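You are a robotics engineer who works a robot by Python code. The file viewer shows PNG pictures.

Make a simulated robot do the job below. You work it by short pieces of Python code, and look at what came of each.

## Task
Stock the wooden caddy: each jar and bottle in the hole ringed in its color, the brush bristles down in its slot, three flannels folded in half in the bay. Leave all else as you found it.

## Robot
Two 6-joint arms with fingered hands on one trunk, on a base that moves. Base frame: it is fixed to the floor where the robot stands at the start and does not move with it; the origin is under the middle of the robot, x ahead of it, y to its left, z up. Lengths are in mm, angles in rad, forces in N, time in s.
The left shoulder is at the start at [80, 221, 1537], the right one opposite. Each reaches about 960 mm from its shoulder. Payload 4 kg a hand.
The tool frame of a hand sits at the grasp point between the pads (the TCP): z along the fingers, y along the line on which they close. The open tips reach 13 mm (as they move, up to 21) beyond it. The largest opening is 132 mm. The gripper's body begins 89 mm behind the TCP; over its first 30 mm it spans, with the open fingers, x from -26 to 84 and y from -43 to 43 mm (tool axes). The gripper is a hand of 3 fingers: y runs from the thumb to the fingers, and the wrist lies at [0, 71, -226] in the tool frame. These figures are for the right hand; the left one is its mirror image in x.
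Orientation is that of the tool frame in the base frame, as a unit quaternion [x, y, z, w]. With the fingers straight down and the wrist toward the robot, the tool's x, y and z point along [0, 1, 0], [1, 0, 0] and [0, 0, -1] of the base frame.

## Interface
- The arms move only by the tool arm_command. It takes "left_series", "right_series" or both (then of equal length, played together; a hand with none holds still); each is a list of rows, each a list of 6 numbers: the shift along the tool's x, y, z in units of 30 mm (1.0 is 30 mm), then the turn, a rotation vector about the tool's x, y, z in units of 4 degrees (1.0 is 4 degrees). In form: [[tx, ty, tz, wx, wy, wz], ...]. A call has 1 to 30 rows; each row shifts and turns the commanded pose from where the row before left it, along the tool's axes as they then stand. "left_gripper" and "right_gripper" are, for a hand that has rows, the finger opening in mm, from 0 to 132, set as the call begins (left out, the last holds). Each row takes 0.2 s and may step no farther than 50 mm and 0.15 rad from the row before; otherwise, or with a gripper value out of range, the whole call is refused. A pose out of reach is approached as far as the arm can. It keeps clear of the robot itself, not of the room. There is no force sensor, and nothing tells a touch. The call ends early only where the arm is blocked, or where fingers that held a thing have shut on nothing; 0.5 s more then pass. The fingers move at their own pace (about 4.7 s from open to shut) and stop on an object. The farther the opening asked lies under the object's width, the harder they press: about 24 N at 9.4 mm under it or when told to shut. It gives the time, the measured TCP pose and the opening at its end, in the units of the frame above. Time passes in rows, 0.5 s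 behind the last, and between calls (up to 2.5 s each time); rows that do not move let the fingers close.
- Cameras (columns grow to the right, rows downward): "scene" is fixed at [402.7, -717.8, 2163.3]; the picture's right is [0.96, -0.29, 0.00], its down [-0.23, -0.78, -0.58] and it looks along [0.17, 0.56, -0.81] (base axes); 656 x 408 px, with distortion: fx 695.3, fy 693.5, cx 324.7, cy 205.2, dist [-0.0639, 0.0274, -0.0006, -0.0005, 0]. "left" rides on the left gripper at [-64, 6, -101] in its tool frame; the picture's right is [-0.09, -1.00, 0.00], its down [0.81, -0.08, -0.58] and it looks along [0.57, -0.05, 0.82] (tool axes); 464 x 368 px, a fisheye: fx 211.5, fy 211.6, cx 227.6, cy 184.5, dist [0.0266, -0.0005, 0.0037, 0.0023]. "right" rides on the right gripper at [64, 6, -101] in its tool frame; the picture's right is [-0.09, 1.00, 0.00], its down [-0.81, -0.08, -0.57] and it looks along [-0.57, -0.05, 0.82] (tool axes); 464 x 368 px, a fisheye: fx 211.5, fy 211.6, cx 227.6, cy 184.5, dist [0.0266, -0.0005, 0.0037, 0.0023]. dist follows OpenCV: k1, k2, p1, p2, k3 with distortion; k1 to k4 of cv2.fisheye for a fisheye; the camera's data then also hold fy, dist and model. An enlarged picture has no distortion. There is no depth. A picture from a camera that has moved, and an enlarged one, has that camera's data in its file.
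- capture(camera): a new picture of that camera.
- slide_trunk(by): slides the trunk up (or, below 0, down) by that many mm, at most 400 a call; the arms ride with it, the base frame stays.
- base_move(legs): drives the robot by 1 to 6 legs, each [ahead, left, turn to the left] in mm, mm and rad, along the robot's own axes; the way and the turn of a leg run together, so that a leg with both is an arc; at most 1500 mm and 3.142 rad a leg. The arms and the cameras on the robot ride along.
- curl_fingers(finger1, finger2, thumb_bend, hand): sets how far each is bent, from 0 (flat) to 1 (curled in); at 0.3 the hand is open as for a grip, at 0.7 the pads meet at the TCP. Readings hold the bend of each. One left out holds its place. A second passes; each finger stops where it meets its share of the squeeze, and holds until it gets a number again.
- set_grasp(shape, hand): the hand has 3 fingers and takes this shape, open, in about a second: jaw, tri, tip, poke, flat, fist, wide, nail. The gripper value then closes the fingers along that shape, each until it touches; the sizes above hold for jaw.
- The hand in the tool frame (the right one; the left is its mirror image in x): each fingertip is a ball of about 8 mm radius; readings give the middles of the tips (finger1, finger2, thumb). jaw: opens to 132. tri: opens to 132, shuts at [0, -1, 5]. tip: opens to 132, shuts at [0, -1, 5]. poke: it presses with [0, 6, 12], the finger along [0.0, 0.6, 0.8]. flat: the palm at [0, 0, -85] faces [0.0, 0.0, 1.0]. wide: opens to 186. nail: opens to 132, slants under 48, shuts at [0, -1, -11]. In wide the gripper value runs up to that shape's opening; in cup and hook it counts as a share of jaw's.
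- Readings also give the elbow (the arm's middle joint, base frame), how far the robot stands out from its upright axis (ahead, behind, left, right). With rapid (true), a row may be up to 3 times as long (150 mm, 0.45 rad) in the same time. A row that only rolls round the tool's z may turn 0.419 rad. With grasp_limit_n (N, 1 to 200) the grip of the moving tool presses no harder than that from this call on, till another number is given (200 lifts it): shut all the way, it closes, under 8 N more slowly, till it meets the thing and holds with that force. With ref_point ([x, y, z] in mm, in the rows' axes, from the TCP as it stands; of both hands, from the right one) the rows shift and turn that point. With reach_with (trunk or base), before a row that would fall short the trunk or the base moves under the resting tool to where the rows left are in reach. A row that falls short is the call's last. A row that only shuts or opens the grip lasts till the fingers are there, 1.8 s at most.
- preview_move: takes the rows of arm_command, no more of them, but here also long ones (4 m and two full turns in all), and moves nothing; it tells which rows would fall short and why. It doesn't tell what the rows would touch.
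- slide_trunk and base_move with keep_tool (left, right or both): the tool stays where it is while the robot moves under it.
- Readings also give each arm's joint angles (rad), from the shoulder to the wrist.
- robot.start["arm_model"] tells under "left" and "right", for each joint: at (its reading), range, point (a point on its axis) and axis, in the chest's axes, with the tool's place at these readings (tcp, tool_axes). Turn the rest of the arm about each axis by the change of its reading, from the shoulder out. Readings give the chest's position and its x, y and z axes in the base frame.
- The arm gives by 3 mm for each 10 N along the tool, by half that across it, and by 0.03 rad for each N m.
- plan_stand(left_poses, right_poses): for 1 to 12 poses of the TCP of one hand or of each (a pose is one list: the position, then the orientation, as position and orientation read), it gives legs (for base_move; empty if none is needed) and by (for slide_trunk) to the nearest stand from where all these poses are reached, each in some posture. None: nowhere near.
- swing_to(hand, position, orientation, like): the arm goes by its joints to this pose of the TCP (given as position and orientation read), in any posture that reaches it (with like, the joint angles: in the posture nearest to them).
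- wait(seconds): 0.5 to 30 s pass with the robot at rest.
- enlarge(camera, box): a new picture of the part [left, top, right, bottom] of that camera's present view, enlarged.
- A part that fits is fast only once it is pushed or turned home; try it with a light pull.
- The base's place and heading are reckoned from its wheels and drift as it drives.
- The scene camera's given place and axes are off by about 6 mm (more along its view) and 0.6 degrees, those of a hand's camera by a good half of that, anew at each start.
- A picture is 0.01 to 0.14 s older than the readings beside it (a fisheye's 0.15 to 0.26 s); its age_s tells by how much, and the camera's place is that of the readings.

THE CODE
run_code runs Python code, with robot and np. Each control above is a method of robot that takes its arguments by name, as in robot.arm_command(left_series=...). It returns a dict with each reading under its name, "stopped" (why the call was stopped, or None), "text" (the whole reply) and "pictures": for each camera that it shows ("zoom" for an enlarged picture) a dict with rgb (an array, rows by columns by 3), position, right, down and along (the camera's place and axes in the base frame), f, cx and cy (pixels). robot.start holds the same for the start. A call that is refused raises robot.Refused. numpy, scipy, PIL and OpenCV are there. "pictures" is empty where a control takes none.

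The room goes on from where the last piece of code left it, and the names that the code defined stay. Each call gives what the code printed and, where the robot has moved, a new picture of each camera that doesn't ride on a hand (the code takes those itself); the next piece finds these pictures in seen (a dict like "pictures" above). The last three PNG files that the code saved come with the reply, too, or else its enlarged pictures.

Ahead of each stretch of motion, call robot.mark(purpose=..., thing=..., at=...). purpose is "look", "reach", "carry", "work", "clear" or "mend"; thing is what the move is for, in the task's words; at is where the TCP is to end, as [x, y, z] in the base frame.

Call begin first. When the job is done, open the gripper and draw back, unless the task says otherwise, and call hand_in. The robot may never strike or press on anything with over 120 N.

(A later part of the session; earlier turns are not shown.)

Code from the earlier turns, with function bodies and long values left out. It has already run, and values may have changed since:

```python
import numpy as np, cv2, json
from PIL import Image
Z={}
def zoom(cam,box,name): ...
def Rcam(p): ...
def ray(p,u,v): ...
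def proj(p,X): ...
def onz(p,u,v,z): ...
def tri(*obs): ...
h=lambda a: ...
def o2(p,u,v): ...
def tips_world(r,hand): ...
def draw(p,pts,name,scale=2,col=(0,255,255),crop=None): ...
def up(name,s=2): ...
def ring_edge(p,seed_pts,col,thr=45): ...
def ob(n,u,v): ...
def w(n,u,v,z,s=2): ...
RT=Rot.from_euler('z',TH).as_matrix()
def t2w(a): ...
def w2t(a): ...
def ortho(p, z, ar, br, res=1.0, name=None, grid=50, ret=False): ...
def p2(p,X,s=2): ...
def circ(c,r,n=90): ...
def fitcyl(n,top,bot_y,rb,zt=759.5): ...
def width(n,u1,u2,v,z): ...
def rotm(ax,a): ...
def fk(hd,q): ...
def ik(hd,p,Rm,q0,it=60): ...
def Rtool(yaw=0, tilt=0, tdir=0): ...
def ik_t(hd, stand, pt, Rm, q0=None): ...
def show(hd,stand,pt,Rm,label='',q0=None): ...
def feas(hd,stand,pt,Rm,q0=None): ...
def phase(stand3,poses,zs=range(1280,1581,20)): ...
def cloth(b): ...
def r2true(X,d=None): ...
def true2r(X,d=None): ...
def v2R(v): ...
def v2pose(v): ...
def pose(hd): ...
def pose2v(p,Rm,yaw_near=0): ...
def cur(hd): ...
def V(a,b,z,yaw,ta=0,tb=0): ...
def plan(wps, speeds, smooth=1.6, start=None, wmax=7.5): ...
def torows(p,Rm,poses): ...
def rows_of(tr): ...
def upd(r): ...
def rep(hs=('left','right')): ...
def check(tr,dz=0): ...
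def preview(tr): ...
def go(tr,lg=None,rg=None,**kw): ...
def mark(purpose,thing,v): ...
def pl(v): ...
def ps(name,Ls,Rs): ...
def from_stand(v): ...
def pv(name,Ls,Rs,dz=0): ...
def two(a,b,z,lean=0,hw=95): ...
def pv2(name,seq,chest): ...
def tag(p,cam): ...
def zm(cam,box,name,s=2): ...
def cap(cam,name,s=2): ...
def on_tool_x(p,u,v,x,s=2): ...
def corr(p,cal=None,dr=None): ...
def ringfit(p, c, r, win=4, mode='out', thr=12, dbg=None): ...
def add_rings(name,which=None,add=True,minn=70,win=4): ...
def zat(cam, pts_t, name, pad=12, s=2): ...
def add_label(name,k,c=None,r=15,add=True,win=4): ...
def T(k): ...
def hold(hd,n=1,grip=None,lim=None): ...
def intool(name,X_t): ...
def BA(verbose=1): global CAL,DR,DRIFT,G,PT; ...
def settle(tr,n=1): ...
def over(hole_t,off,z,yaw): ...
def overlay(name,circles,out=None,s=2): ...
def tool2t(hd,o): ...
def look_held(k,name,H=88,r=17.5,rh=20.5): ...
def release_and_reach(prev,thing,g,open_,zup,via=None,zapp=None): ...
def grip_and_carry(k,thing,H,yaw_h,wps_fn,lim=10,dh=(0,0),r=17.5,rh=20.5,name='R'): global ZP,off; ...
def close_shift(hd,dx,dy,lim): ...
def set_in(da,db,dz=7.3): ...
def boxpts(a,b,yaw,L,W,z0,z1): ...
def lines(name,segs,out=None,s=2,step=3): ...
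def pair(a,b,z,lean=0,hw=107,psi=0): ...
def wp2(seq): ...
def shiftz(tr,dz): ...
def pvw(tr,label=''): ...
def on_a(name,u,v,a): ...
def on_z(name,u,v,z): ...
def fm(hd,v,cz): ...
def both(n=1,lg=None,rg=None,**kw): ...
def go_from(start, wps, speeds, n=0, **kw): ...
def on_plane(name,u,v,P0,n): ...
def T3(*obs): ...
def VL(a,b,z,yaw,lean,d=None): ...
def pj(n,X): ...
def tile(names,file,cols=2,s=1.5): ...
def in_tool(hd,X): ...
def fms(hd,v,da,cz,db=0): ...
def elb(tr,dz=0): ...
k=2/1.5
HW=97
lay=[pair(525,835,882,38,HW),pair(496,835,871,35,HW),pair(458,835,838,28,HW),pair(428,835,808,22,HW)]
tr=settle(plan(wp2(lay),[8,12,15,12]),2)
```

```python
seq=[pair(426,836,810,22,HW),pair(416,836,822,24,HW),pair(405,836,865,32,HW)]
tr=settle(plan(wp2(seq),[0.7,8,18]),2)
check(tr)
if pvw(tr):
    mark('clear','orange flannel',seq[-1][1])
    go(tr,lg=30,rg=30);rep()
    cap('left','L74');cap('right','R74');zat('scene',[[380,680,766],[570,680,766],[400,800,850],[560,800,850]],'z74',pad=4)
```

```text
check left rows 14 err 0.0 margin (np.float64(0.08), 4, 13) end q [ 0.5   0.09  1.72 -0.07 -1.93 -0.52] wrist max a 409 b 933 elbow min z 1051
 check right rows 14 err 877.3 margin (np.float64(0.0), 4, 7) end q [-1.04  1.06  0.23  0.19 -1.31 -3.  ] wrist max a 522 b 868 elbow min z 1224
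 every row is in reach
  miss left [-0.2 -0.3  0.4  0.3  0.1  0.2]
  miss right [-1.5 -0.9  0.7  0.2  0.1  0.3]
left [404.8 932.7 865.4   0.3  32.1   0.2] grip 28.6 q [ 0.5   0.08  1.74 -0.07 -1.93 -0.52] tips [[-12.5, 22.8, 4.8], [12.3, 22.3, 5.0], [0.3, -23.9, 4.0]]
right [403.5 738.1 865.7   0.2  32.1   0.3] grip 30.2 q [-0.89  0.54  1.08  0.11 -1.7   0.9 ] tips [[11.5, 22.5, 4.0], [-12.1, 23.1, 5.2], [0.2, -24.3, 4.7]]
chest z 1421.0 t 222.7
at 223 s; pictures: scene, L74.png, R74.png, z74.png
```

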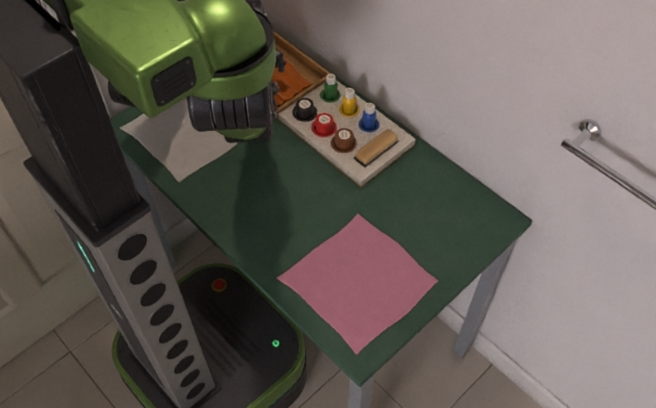

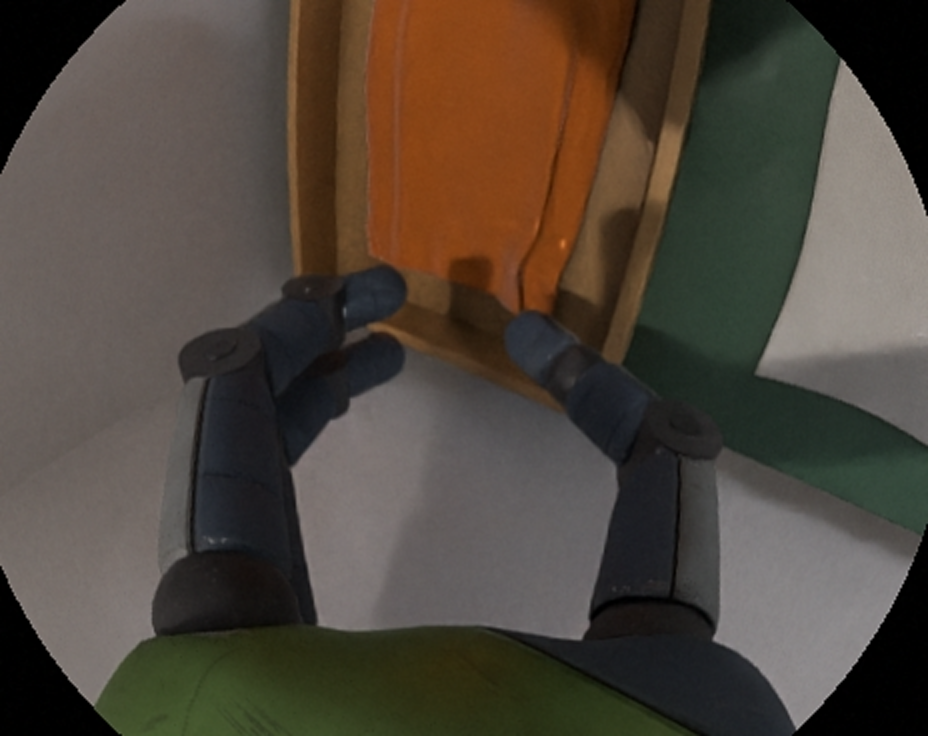

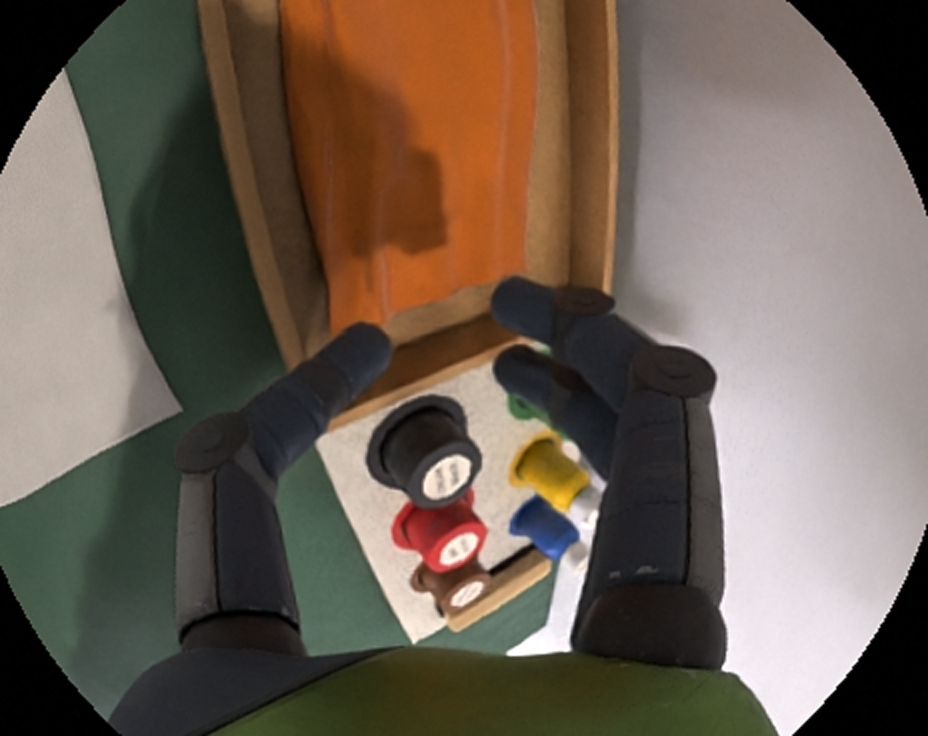

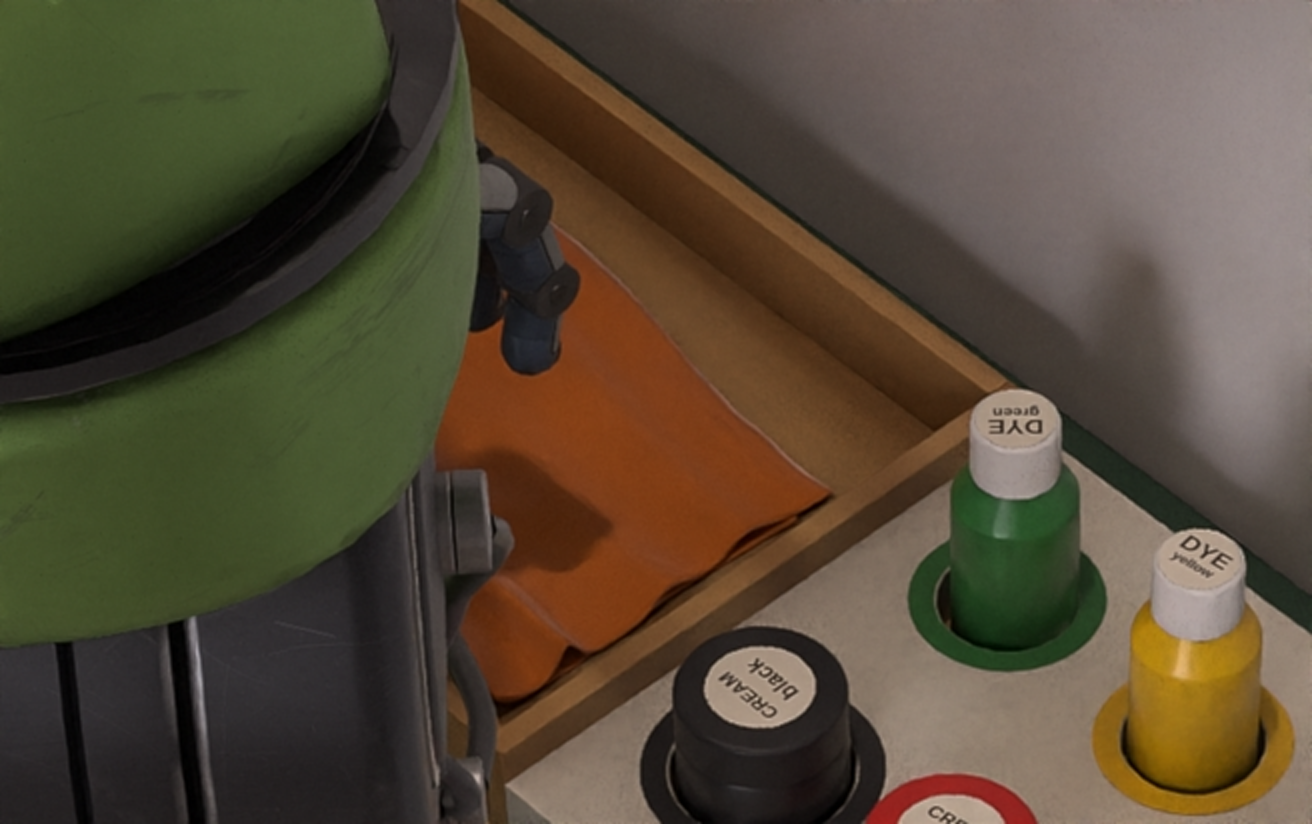

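```python
ortho(Z['R74'],770,(350,580),(660,860),0.35,'oR.png',20)
ortho(Z['L74'],770,(350,580),(800,1000),0.35,'oL.png',20)
im=Image.new('RGB',(1160,660));im.paste(Image.open('oL.png'),(0,0));im.paste(Image.open('oR.png'),(585,0));im.save('o2.png')
zm('left',[170,50,310,180],'L74z');zm('right',[140,70,280,190],'R74z')
Image.open('o2.png').save('o2.png')
```

```text
at 223 s; pictures: L74z.png, R74z.png, o2.png
```

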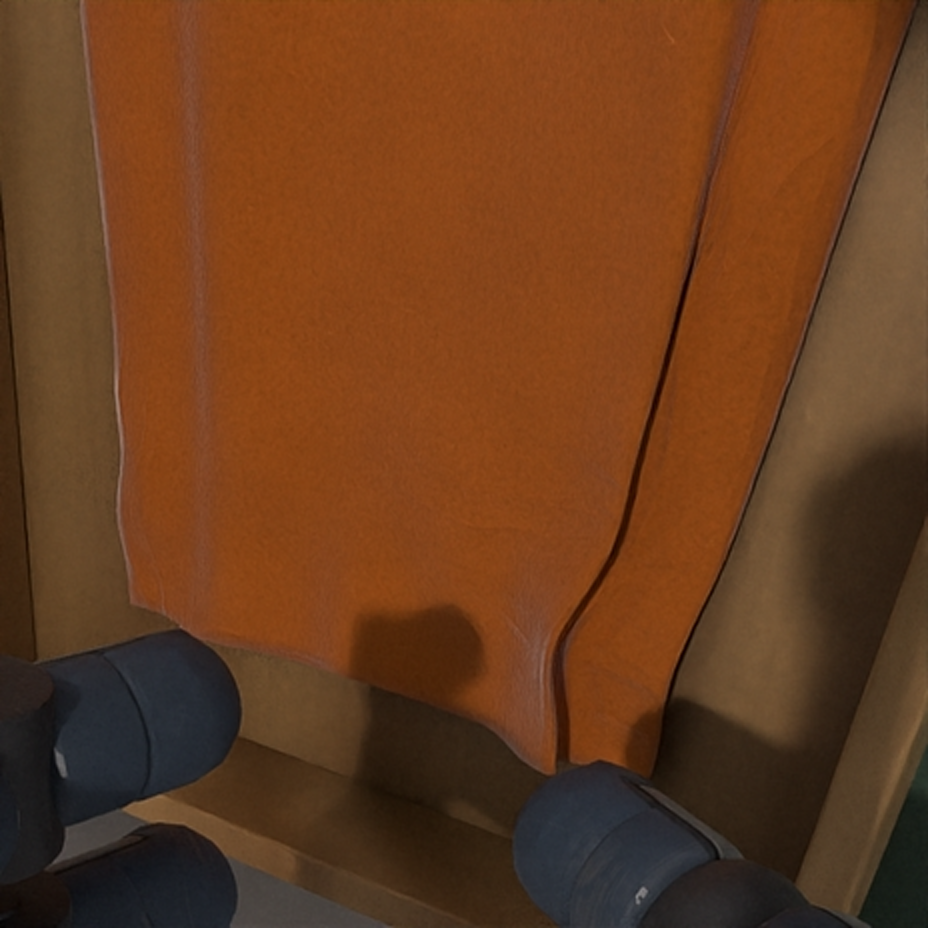

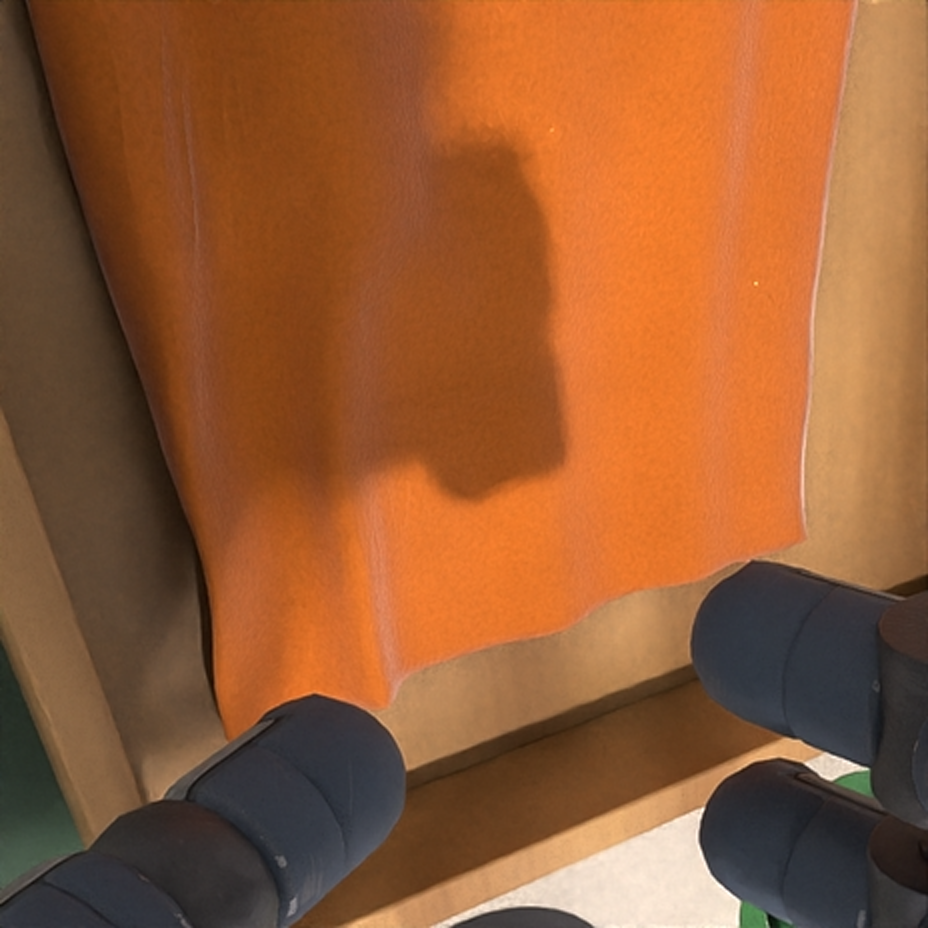

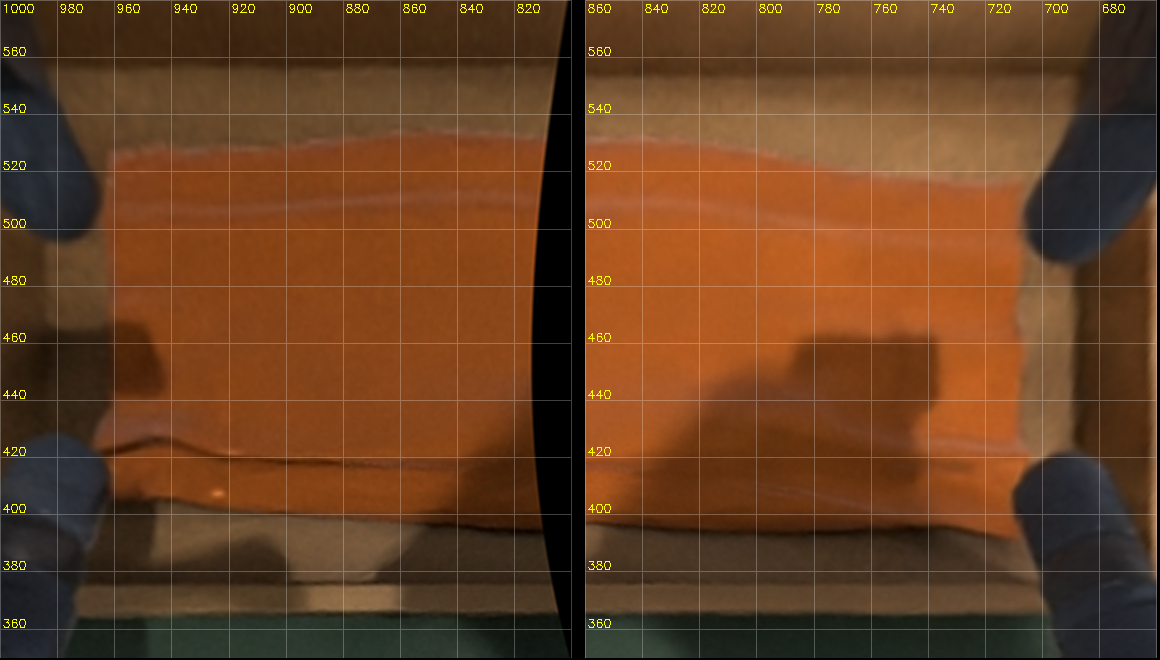

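```python
for nm,(ac,bc) in dict(white=(173,822),pink=(175,181)).items():
  for db in ((0,60,120) if nm=='white' else (0,-60,-120)):
    for cz in (1470,1490,1510,1532,1560):
        out=[]
        for P in [(ac+12,bc,776,-3.5),(ac-12,bc,776,-3.5),(ac+12,bc,776,4),(ac,bc,810,8),(ac+25,bc,905,26)]:
            l,r=pair(*P,103); out.append('%5.2f/%5.2f'%(fms('left',l,0,cz,db),fms('right',r,0,cz,db)))
        print(nm,db,cz,out)
```

```text
white 0 1470 ['-0.03/ 0.23', ' 0.00/ 0.26', ' 0.08/ 0.29', ' 0.06/ 0.30', ' 0.06/ 0.16']
white 0 1490 [' 0.04/ 0.17', ' 0.05/ 0.21', ' 0.14/ 0.24', ' 0.11/ 0.34', ' 0.11/ 0.22']
white 0 1510 [' 0.10/-0.02', ' 0.11/ 0.13', ' 0.19/ 0.19', ' 0.17/ 0.31', ' 0.17/ 0.27']
white 0 1532 [' 0.17/-0.10', ' 0.18/-0.06', ' 0.26/-0.01', ' 0.23/ 0.26', ' 0.21/ 0.34']
white 0 1560 [' 0.26/-0.19', ' 0.27/-0.15', ' 0.35/-0.12', ' 0.31/ 0.19', ' 0.24/ 0.41']
white 60 1470 ['-0.12/ 0.21', '-0.09/ 0.22', ' 0.03/ 0.27', ' 0.01/ 0.22', ' 0.06/ 0.11']
white 60 1490 ['-0.03/ 0.28', '-0.01/ 0.28', ' 0.09/ 0.33', ' 0.07/ 0.27', ' 0.12/ 0.17']
white 60 1510 [' 0.04/ 0.25', ' 0.05/ 0.28', ' 0.15/ 0.30', ' 0.12/ 0.33', ' 0.17/ 0.22']
white 60 1532 [' 0.11/ 0.18', ' 0.12/ 0.22', ' 0.21/ 0.25', ' 0.19/ 0.35', ' 0.19/ 0.29']
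white 60 1560 [' 0.20/-0.04', ' 0.21/ 0.08', ' 0.30/ 0.17', ' 0.27/ 0.30', ' 0.22/ 0.37']
white 120 1470 ['-0.19/ 0.12', '-0.17/ 0.14', '-0.01/ 0.20', '-0.03/ 0.15', ' 0.06/ 0.08']
white 120 1490 ['-0.10/ 0.18', '-0.08/ 0.19', ' 0.05/ 0.25', ' 0.03/ 0.21', ' 0.12/ 0.14']
white 120 1510 ['-0.00/ 0.24', ' 0.01/ 0.25', ' 0.11/ 0.31', ' 0.09/ 0.26', ' 0.15/ 0.19']
white 120 1532 [' 0.07/ 0.29', ' 0.07/ 0.31', ' 0.18/ 0.33', ' 0.15/ 0.33', ' 0.17/ 0.25']
white 120 1560 [' 0.16/ 0.21', ' 0.16/ 0.25', ' 0.26/ 0.28', ' 0.23/ 0.37', ' 0.20/ 0.32']
pink 0 1470 [' 0.15/ 0.01', ' 0.20/ 0.03', ' 0.23/ 0.10', ' 0.33/ 0.08', ' 0.19/ 0.06']
pink 0 1490 ['-0.04/ 0.07', ' 0.11/ 0.08', ' 0.17/ 0.16', ' 0.30/ 0.13', ' 0.25/ 0.11']
pink 0 1510 ['-0.10/ 0.12', '-0.06/ 0.14', '-0.01/ 0.22', ' 0.26/ 0.18', ' 0.30/ 0.17']
pink 0 1532 ['-0.17/ 0.19', '-0.13/ 0.20', '-0.10/ 0.28', ' 0.20/ 0.25', ' 0.37/ 0.23']
pink 0 1560 ['-0.26/ 0.29', '-0.22/ 0.29', '-0.19/ 0.36', '-0.01/ 0.33', ' 0.37/ 0.26']
pink -60 1470 [' 0.26/-0.08', ' 0.26/-0.06', ' 0.31/ 0.05', ' 0.24/ 0.03', ' 0.13/ 0.06']
pink -60 1490 [' 0.25/ 0.00', ' 0.28/ 0.02', ' 0.30/ 0.11', ' 0.30/ 0.09', ' 0.18/ 0.11']
pink -60 1510 [' 0.19/ 0.06', ' 0.23/ 0.08', ' 0.26/ 0.16', ' 0.35/ 0.14', ' 0.24/ 0.17']
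pink -60 1532 ['-0.01/ 0.13', ' 0.15/ 0.14', ' 0.20/ 0.23', ' 0.32/ 0.20', ' 0.30/ 0.20']
pink -60 1560 ['-0.11/ 0.22', '-0.07/ 0.23', '-0.03/ 0.32', ' 0.26/ 0.28', ' 0.39/ 0.23']
pink -120 1470 [' 0.16/-0.17', ' 0.17/-0.15', ' 0.22/ 0.01', ' 0.18/-0.01', ' 0.09/ 0.06']
pink -120 1490 [' 0.22/-0.07', ' 0.22/-0.05', ' 0.28/ 0.06', ' 0.23/ 0.05', ' 0.15/ 0.12']
pink -120 1510 [' 0.28/ 0.01', ' 0.29/ 0.02', ' 0.34/ 0.12', ' 0.29/ 0.10', ' 0.20/ 0.16']
pink -120 1532 [' 0.25/ 0.08', ' 0.28/ 0.09', ' 0.30/ 0.19', ' 0.35/ 0.16', ' 0.26/ 0.18']
pink -120 1560 [' 0.15/ 0.17', ' 0.20/ 0.18', ' 0.24/ 0.27', ' 0.34/ 0.24', ' 0.34/ 0.21']
at 223 s; pictures: none, as the robot has not moved
```

```python
seq=[pair(300,828,868,22,100),pair(215,823,815,10,103),pair(186,822,796,3,103)]
st={hd:cur(hd)+[0,0,77,0,0,0] for hd in('left','right')}
tr=settle(plan(wp2(seq),[32,28,16],start=st,smooth=2),2)
E=elb(tr,77)
for hd in E: print(hd,E[hd][:,12].round(2),E[hd][:,13].max().round(1),E[hd][:,1].max().round())
ok=min(E[hd][:,12].min() for hd in E)>0.02
if ok:
    mark('reach','white flannel',seq[-1][1])
    upd(robot.slide_trunk(by=77))
    tr=settle(plan(wp2(seq),[32,28,16],smooth=2),2)
    if pvw(tr):
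        go(tr,lg=38,rg=38);rep()
        cap('left','L75');cap('right','R75')
```

```text
left [0.08 0.08 0.09 0.1  0.11 0.11 0.11 0.11 0.11 0.1  0.09 0.09 0.09 0.09] 0.0 767.0
right [0.32 0.32 0.32 0.33 0.34 0.35 0.36 0.37 0.38 0.39 0.39 0.4  0.4  0.4 ] 0.0 469.0
 every row is in reach
  miss left [ 0.3  0.6  1.  -0.1 -0.1 -0.1]
  miss right [ 1.   0.5  0.  -0.1 -0.2  0. ]
left [186.3 925.6 797.   -0.1   2.9  -0.1] grip 36.4 q [ 0.63 -0.13  1.53 -0.39 -1.93 -0.67] tips [[-12.7, 27.0, 4.7], [11.9, 26.9, 6.4], [-0.1, -27.5, 4.5]]
right [187.  719.5 796.   -0.1   2.8   0. ] grip 37.2 q [-1.02  0.41  0.84  0.54 -1.62  0.95] tips [[12.0, 27.7, 4.5], [-12.3, 26.1, 4.1], [-0.2, -27.8, 3.8]]
chest z 1497.2 t 228.0
at 228 s; pictures: scene, L75.png, R75.png
```

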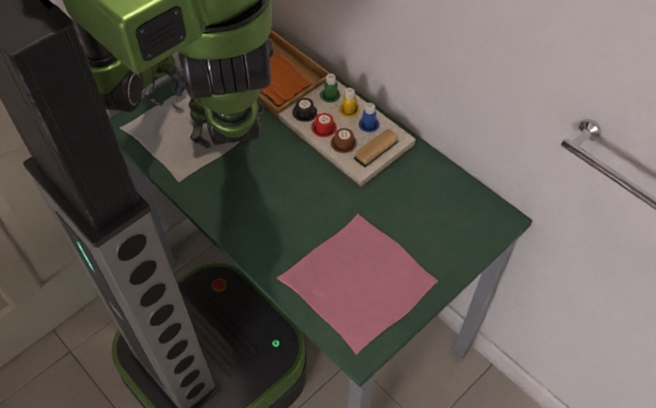

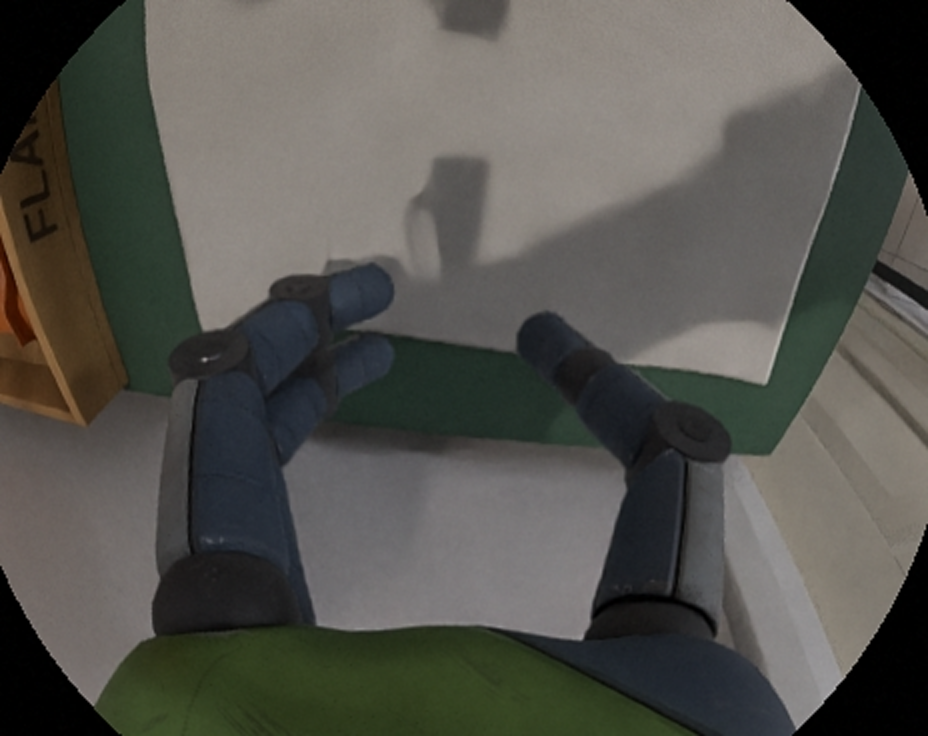

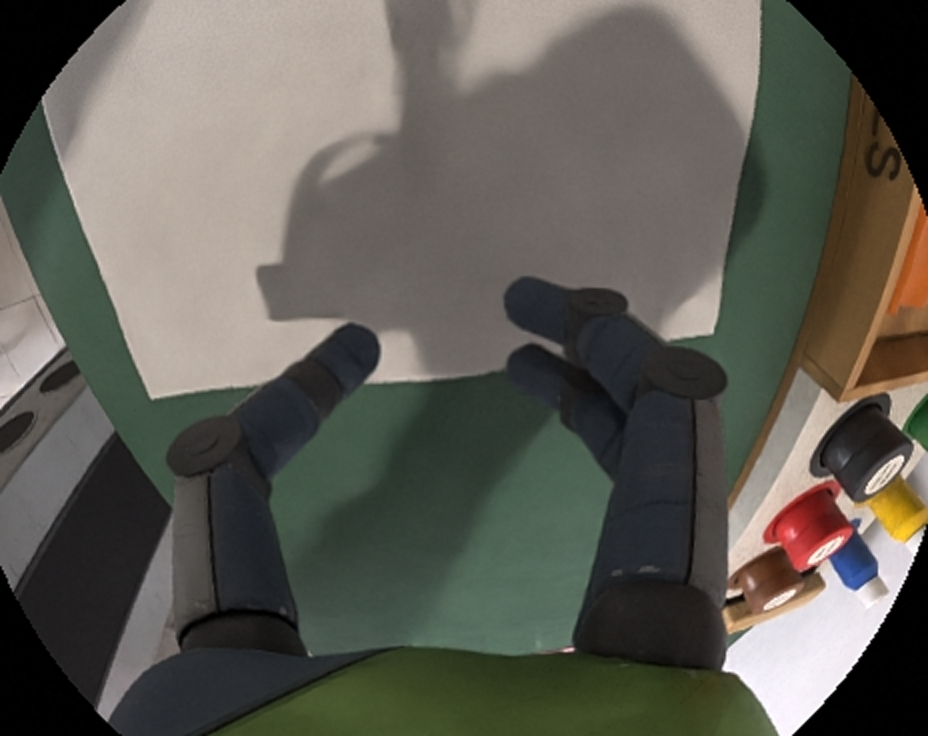

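```python
print('L near',[on_z('L75',u,v,762).round(0)[:2] for u,v in [(767,384),(785,325),(810,245),(860,90)]],'far',[on_z('L75',u,v,762).round(0)[:2] for u,v in [(201,328),(185,260),(160,150),(146,10)]],'side',[on_z('L75',u,v,762).round(0)[:2] for u,v in [(400,335),(460,345),(515,352)]])
print('R near',[on_z('R75',u,v,762).round(0)[:2] for u,v in [(150,399),(122,335),(90,240),(43,105)]],'far',[on_z('R75',u,v,762).round(0)[:2] for u,v in [(714,334),(724,265),(742,170),(761,10)]],'side',[on_z('R75',u,v,762).round(0)[:2] for u,v in [(385,383),(440,379),(500,371)]])
ortho(Z['R75'],762,(20,330),(660,880),0.38,'oR.png',20)
ortho(Z['L75'],762,(20,330),(770,990),0.38,'oL.png',20)
im=Image.new('RGB',(1170,816));im.paste(Image.open('oL.png'),(0,0));im.paste(Image.open('oR.png'),(590,0));im.save('o2.png')
import os;os.remove('oL.png');os.remove('oR.png')
```

```text
L near [array([ 38., 949.]), array([ 45., 918.]), array([ 50., 881.]), array([ 48., 815.])] far [array([299., 952.]), array([300., 920.]), array([305., 874.]), array([309., 820.])] side [array([209., 946.]), array([185., 948.]), array([163., 948.])]
R near [array([ 45., 693.]), array([ 48., 728.]), array([ 53., 772.]), array([ 50., 829.])] far [array([304., 696.]), array([301., 729.]), array([303., 767.]), array([308., 827.])] side [array([161., 689.]), array([183., 688.]), array([208., 689.])]
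at 228 s; pictures: o2.png
```

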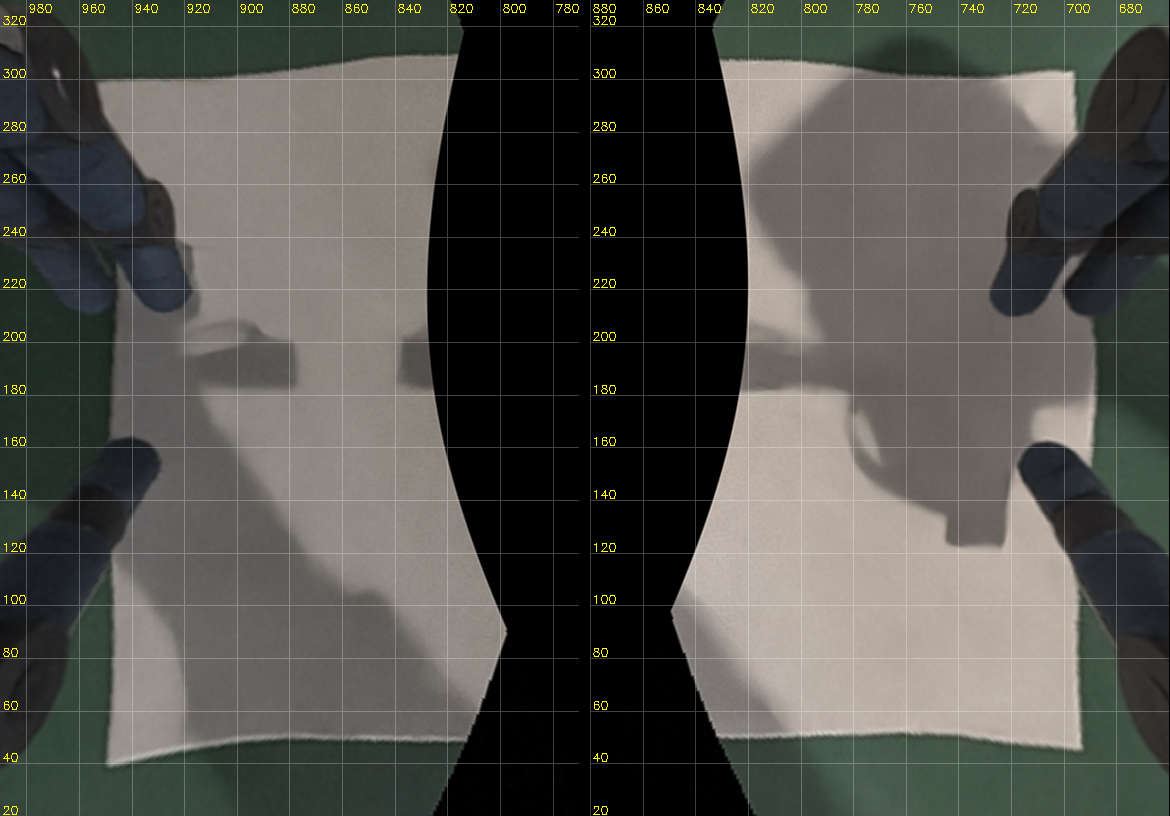

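```python
def rock(mL,bL,mR,bR,D=24,z1=774.6,z2=774.0,l1=-3.5,l2=4.5):
    def P(da,z,ln): return (V(mL+da,bL,z,0,ln),V(mR+da,bR,z,0,ln))
    h_=D/2
    segs=[([P(h_,z1+7,l1),P(h_,z1,l1)],[10,5],1),([P(-h_,z1,l1)],[7],1),([P(-h_,z2,l2)],[7],1),([P(h_,z2,l2)],[7],1)]
    st=None;out={'left':[],'right':[]}
    for seq,sp,n in segs:
        t=plan(wp2(seq),sp,start=st,smooth=1.0,wmax=5); t=settle(t,n)
        for hd in out: out[hd].append(t[hd])
        st={'left':seq[-1][0],'right':seq[-1][1]}
    return {hd:np.vstack(v) for hd,v in out.items()}
tr=rock(172.5,920.5,174.5,716)
E=elb(tr);print(len(tr['left']),[E[hd][:,12].min().round(2) for hd in E])
if pvw(tr):
    mark('work','white flannel',tr['right'][-1])
    go(tr);rep()
    cap('left','L76',0);cap('right','R76',0)
    zm('left',[160,90,300,200],'L76z');zm('right',[160,90,300,200],'R76z')
    tile(['L76','R76'],'t1.png')
```

```text
22 [np.float64(0.04), np.float64(0.4)]
 every row is in reach
  miss left [-1.7 -0.1  2.2 -0.  -0.5  0.1]
  miss right [-2.2  0.3  1.9 -0.  -0.3  0. ]
left [182.8 920.4 776.2  -0.    4.    0.1] grip 37.5 q [ 0.63 -0.13  1.48 -0.37 -1.85 -0.64] tips [[-12.2, 26.9, 6.1], [12.2, 26.1, 5.7], [0.0, -28.2, 4.0]]
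right [184.3 716.3 775.9  -0.    4.2   0. ] grip 35.8 q [-1.03  0.43  0.75  0.53 -1.54  0.92] tips [[12.0, 27.7, 4.5], [-12.3, 26.1, 4.1], [-0.2, -24.0, 3.0]]
chest z 1497.2 t 233.0
at 233 s; pictures: scene, L76z.png, R76z.png, t1.png
```

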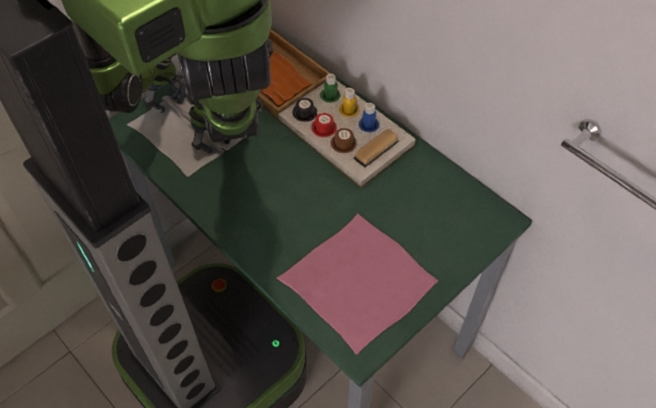

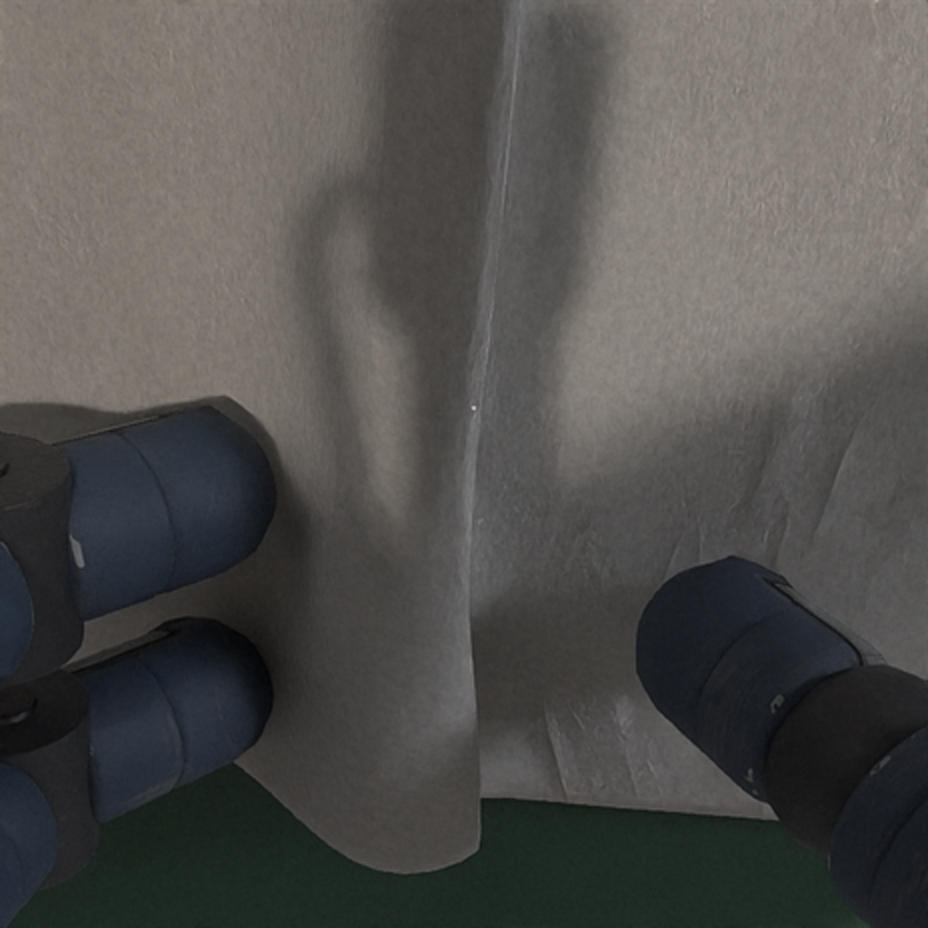

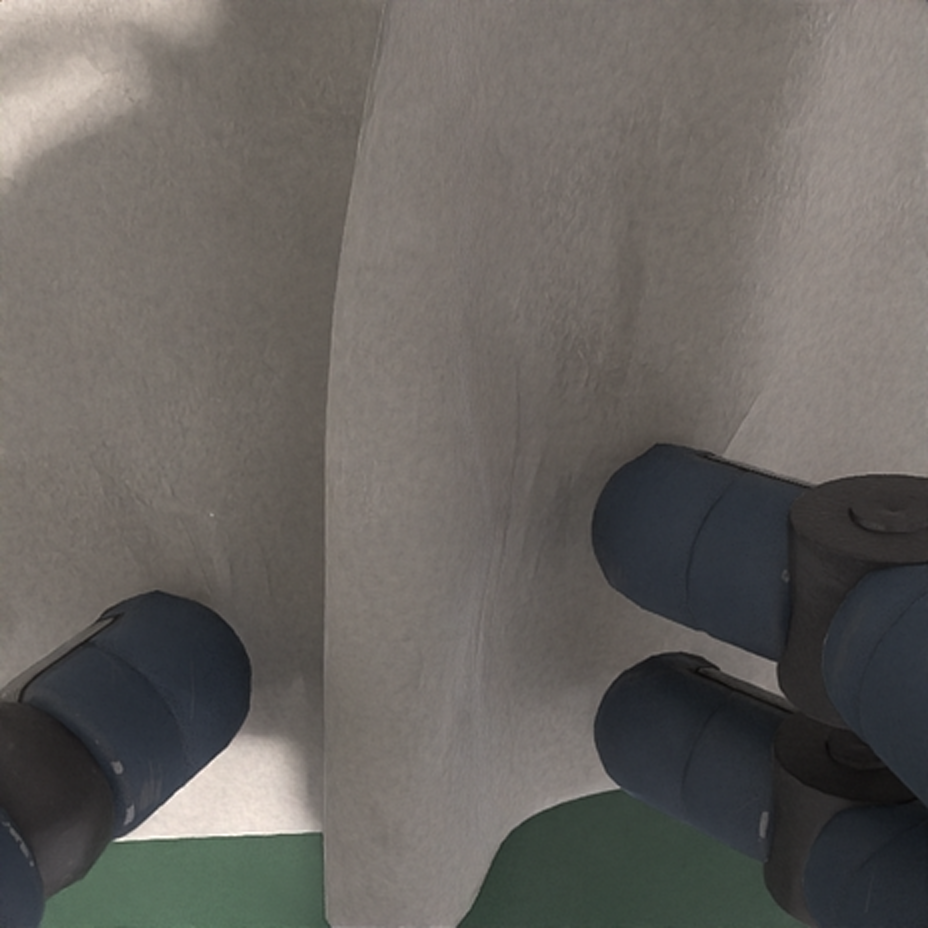

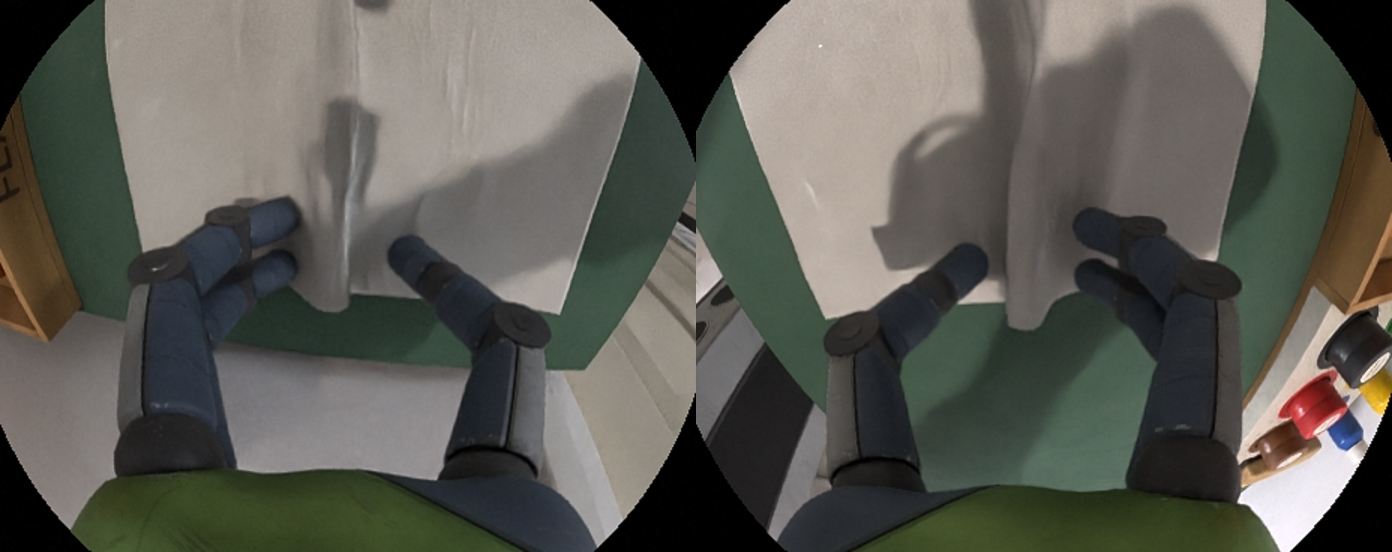

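```python
print('L near',[on_z('L76',u*k,v*k,762).round(0)[:2] for u,v in [(562,313),(578,258),(610,150)]],'far',[on_z('L76',u*k,v*k,762).round(0)[:2] for u,v in [(143,250),(133,195),(112,90)]])
print('R near',[on_z('R76',(u-696)*k,v*k,762).round(0)[:2] for u,v in [(825,318),(805,268),(765,160)]],'far',[on_z('R76',(u-696)*k,v*k,762).round(0)[:2] for u,v in [(1219,260),(1226,215),(1248,110)]])
# ridge ends on the side-edge planes
def on_b(name,u,v,b):
    o,d=ray(corr(Z[name]),h(u),h(v));o=w2t(o);d=d@RT;return o+d*(b-o[1])/d[1]
print('L ridge',[on_b('L76z',u,v,947.5).round(0) for u,v in [(780,820),(480,797),(480,845),(410,873),(330,845),(240,765)]])
print('R ridge',[on_b('R76z',u,v,689).round(0) for u,v in [(120,840),(322,832),(490,880),(520,825),(620,790)]],[on_b('R76',(u-696)*k,v*k,689).round(0) for u,v in [(1007,322),(1025,331),(1043,322)]])
```

```text
L near [array([ 59., 947.]), array([ 68., 912.]), array([ 75., 858.])] far [array([287., 938.]), array([286., 907.]), array([290., 857.])]
R near [array([ 71., 692.]), array([ 76., 724.]), array([ 79., 779.])] far [array([280., 700.]), array([279., 725.]), array([283., 774.])]
L ridge [array([143., 948., 762.]), array([178., 948., 764.]), array([178., 948., 773.]), array([185., 948., 779.]), array([194., 948., 776.]), array([207., 948., 763.])]
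R ridge [array([147., 689., 758.]), array([172., 689., 761.]), array([191., 689., 773.]), array([195., 689., 764.]), array([208., 689., 759.])] [array([172., 689., 774.]), array([180., 689., 781.]), array([188., 689., 777.])]
at 233 s; pictures: none, as the robot has not moved
```

```python
st={'left':tr['left'][-1],'right':tr['right'][-1]}
wl=V(184.5,920.5,773.0,0,2.5);wr=V(185,716,773.0,0,2.5)
mark('reach','white flannel',wr)
go_from(st,{'left':[wl],'right':[wr]},[3])
both(1,0,0,grasp_limit_n=200);both(1,0,0);rep()
cap('left','L77',0);cap('right','R77',0)
zm('left',[160,90,300,220],'L77z');zm('right',[160,90,300,220],'R77z')
tile(['L77','R77'],'t1.png')
```

```text
miss left [-0.5 -0.   2.6  0.  -0.3 -0. ]
  miss right [ 1.   0.5  2.5  0.1 -0.1  0. ]
left [185.1 920.1 775.1   0.    2.6  -0.1] grip 0.0 q [ 0.62 -0.12  1.45 -0.38 -1.87 -0.63] tips [[-11.7, -1.7, 4.5], [11.5, -2.4, 4.3], [-0.2, -13.7, 4.1]]
right [184.7 716.8 774.5   0.    2.6   0.1] grip 5.6 q [-1.02  0.45  0.7   0.55 -1.54  0.89] tips [[12.0, -4.1, 3.2], [-11.7, -2.4, 3.4], [0.1, -16.1, 1.6]]
chest z 1497.2 t 237.9
at 238 s; pictures: scene, L77z.png, R77z.png, t1.png
```

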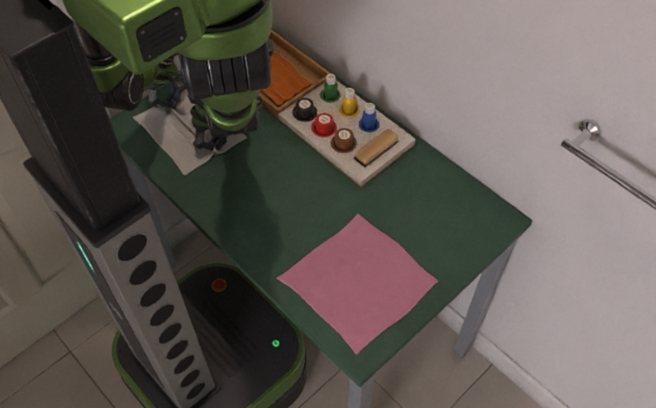

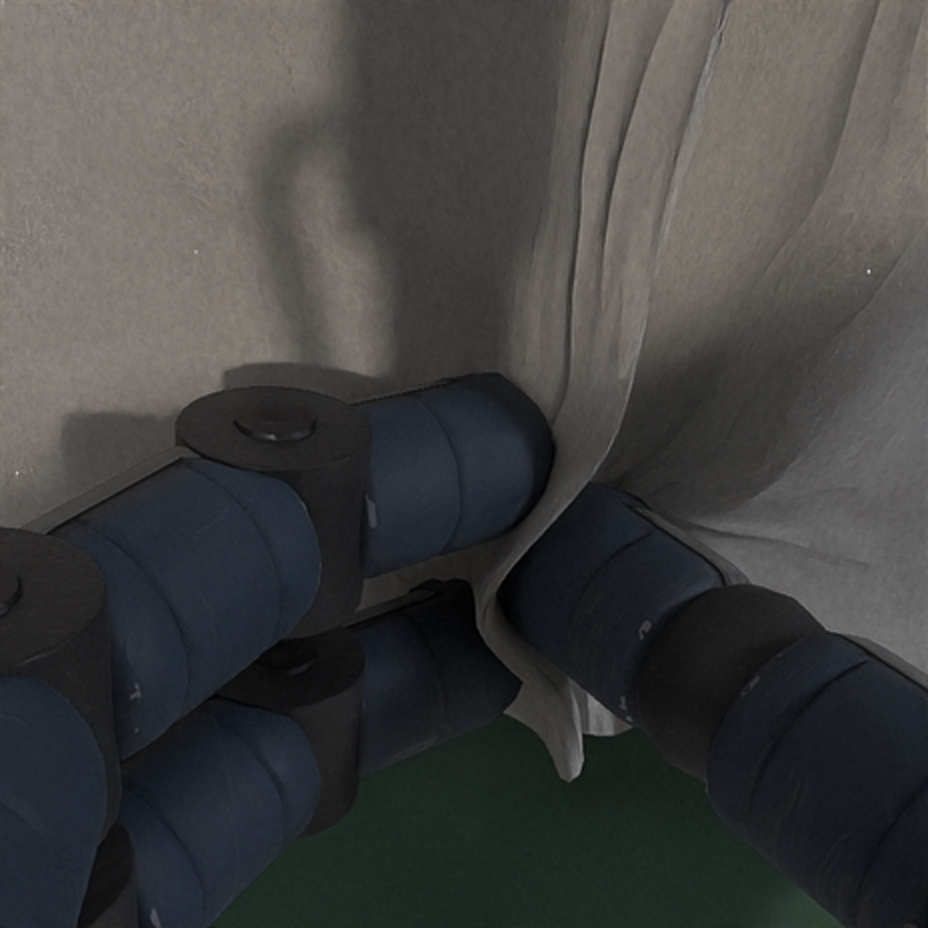

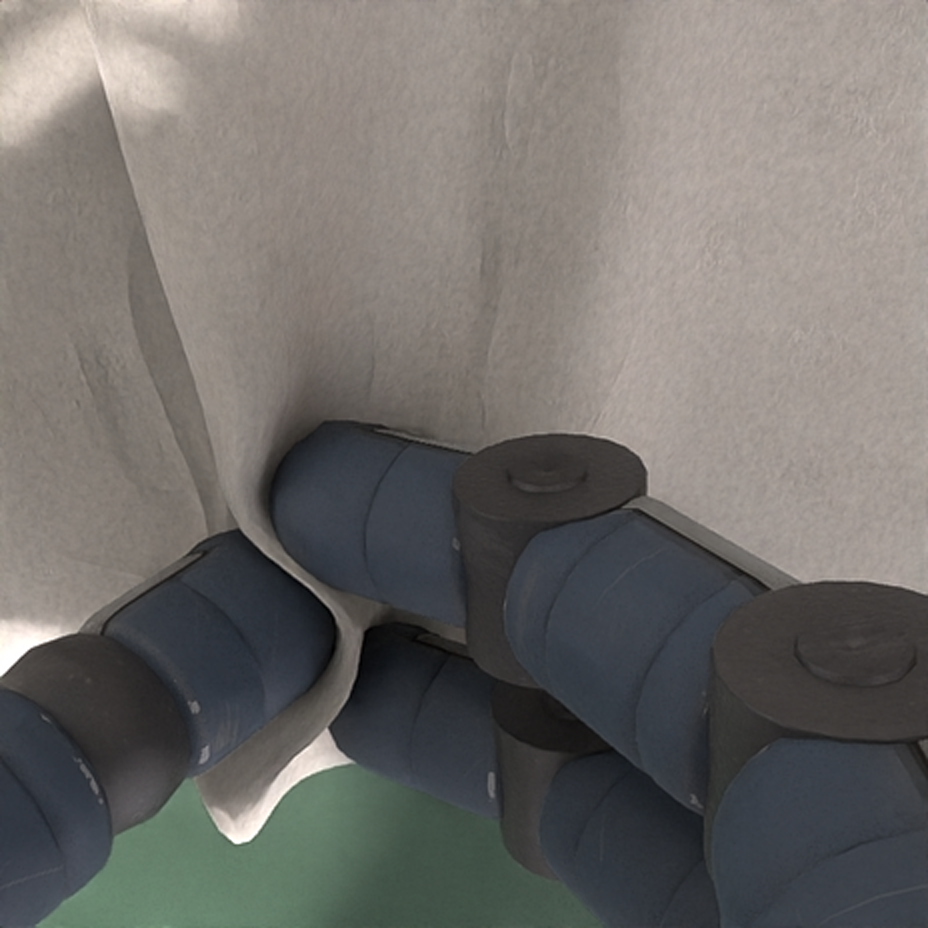

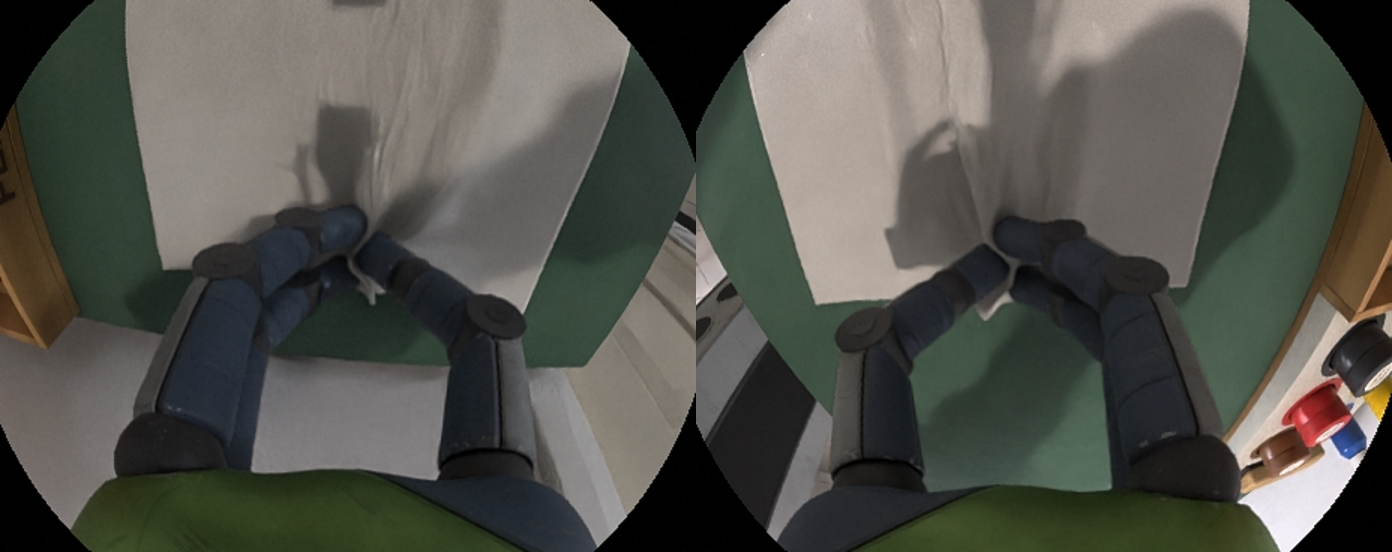

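```python
print('L near',[on_z('L77',u*k,v*k,762).round(0)[:2] for u,v in [(526,312),(548,255),(598,140)]],'far',[on_z('L77',u*k,v*k,762).round(0)[:2] for u,v in [(163,268),(153,220),(135,110)]],'pinch',tool2t('left',[0,-8,4]).round(0))
print('R near',[on_z('R77',(u-696)*k,v*k,762).round(0)[:2] for u,v in [(815,303),(802,255),(772,150)]],'far',[on_z('R77',(u-696)*k,v*k,762).round(0)[:2] for u,v in [(1187,286),(1198,235),(1228,120)]],'pinch',tool2t('right',[0,-9.5,3]).round(0))
```

```text
L near [array([ 84., 949.]), array([ 88., 914.]), array([ 84., 856.])] far [array([276., 945.]), array([275., 918.]), array([277., 867.])] pinch [177. 920. 771.]
R near [array([ 68., 702.]), array([ 76., 731.]), array([ 83., 782.])] far [array([261., 690.]), array([262., 718.]), array([269., 770.])] pinch [175. 717. 771.]
at 238 s; pictures: none, as the robot has not moved
```

```python
HW=99.5
seq=[pair(184,818.5,797,5,100.5),pair(184,819,850,15,HW),pair(215,822,905,27,HW)]
tr=settle(plan(wp2(seq),[9,18,24]),2)
E=elb(tr);print(len(tr['left']),[E[hd][:,12].min().round(2) for hd in E],E['left'][:,1].max())
if pvw(tr):
    mark('carry','white flannel',seq[-1][1])
    go(tr);rep()
    cap('left','L78');cap('right','R78');zat('scene',[[140,680,762],[290,680,762],[160,820,910],[260,820,910]],'z78',pad=4)
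```

```text
12 [np.float64(0.11), np.float64(0.25)] 732.2300873421077
 every row is in reach
  miss left [-0.7 -0.1 -1.9  0.  -0.2  0.3]
  miss right [-0.3  0.2 -1.1  0.2  0.1 -0.2]
left [214.3 921.4 903.1   0.   26.8   0.3] grip 0.0 q [ 0.77 -0.32  2.02 -0.17 -1.86 -0.81] tips [[-11.7, -1.7, 4.5], [11.5, -2.4, 4.3], [-0.5, -14.5, 2.6]]
right [214.7 722.7 903.9   0.2  27.1  -0.2] grip 5.3 q [-1.16  0.24  1.44  0.21 -1.76  1.19] tips [[12.0, -4.1, 3.2], [-12.2, -2.2, 2.6], [-0.1, -15.4, 1.3]]
chest z 1497.2 t 240.6
at 241 s; pictures: scene, L78.png, R78.png, z78.png
```

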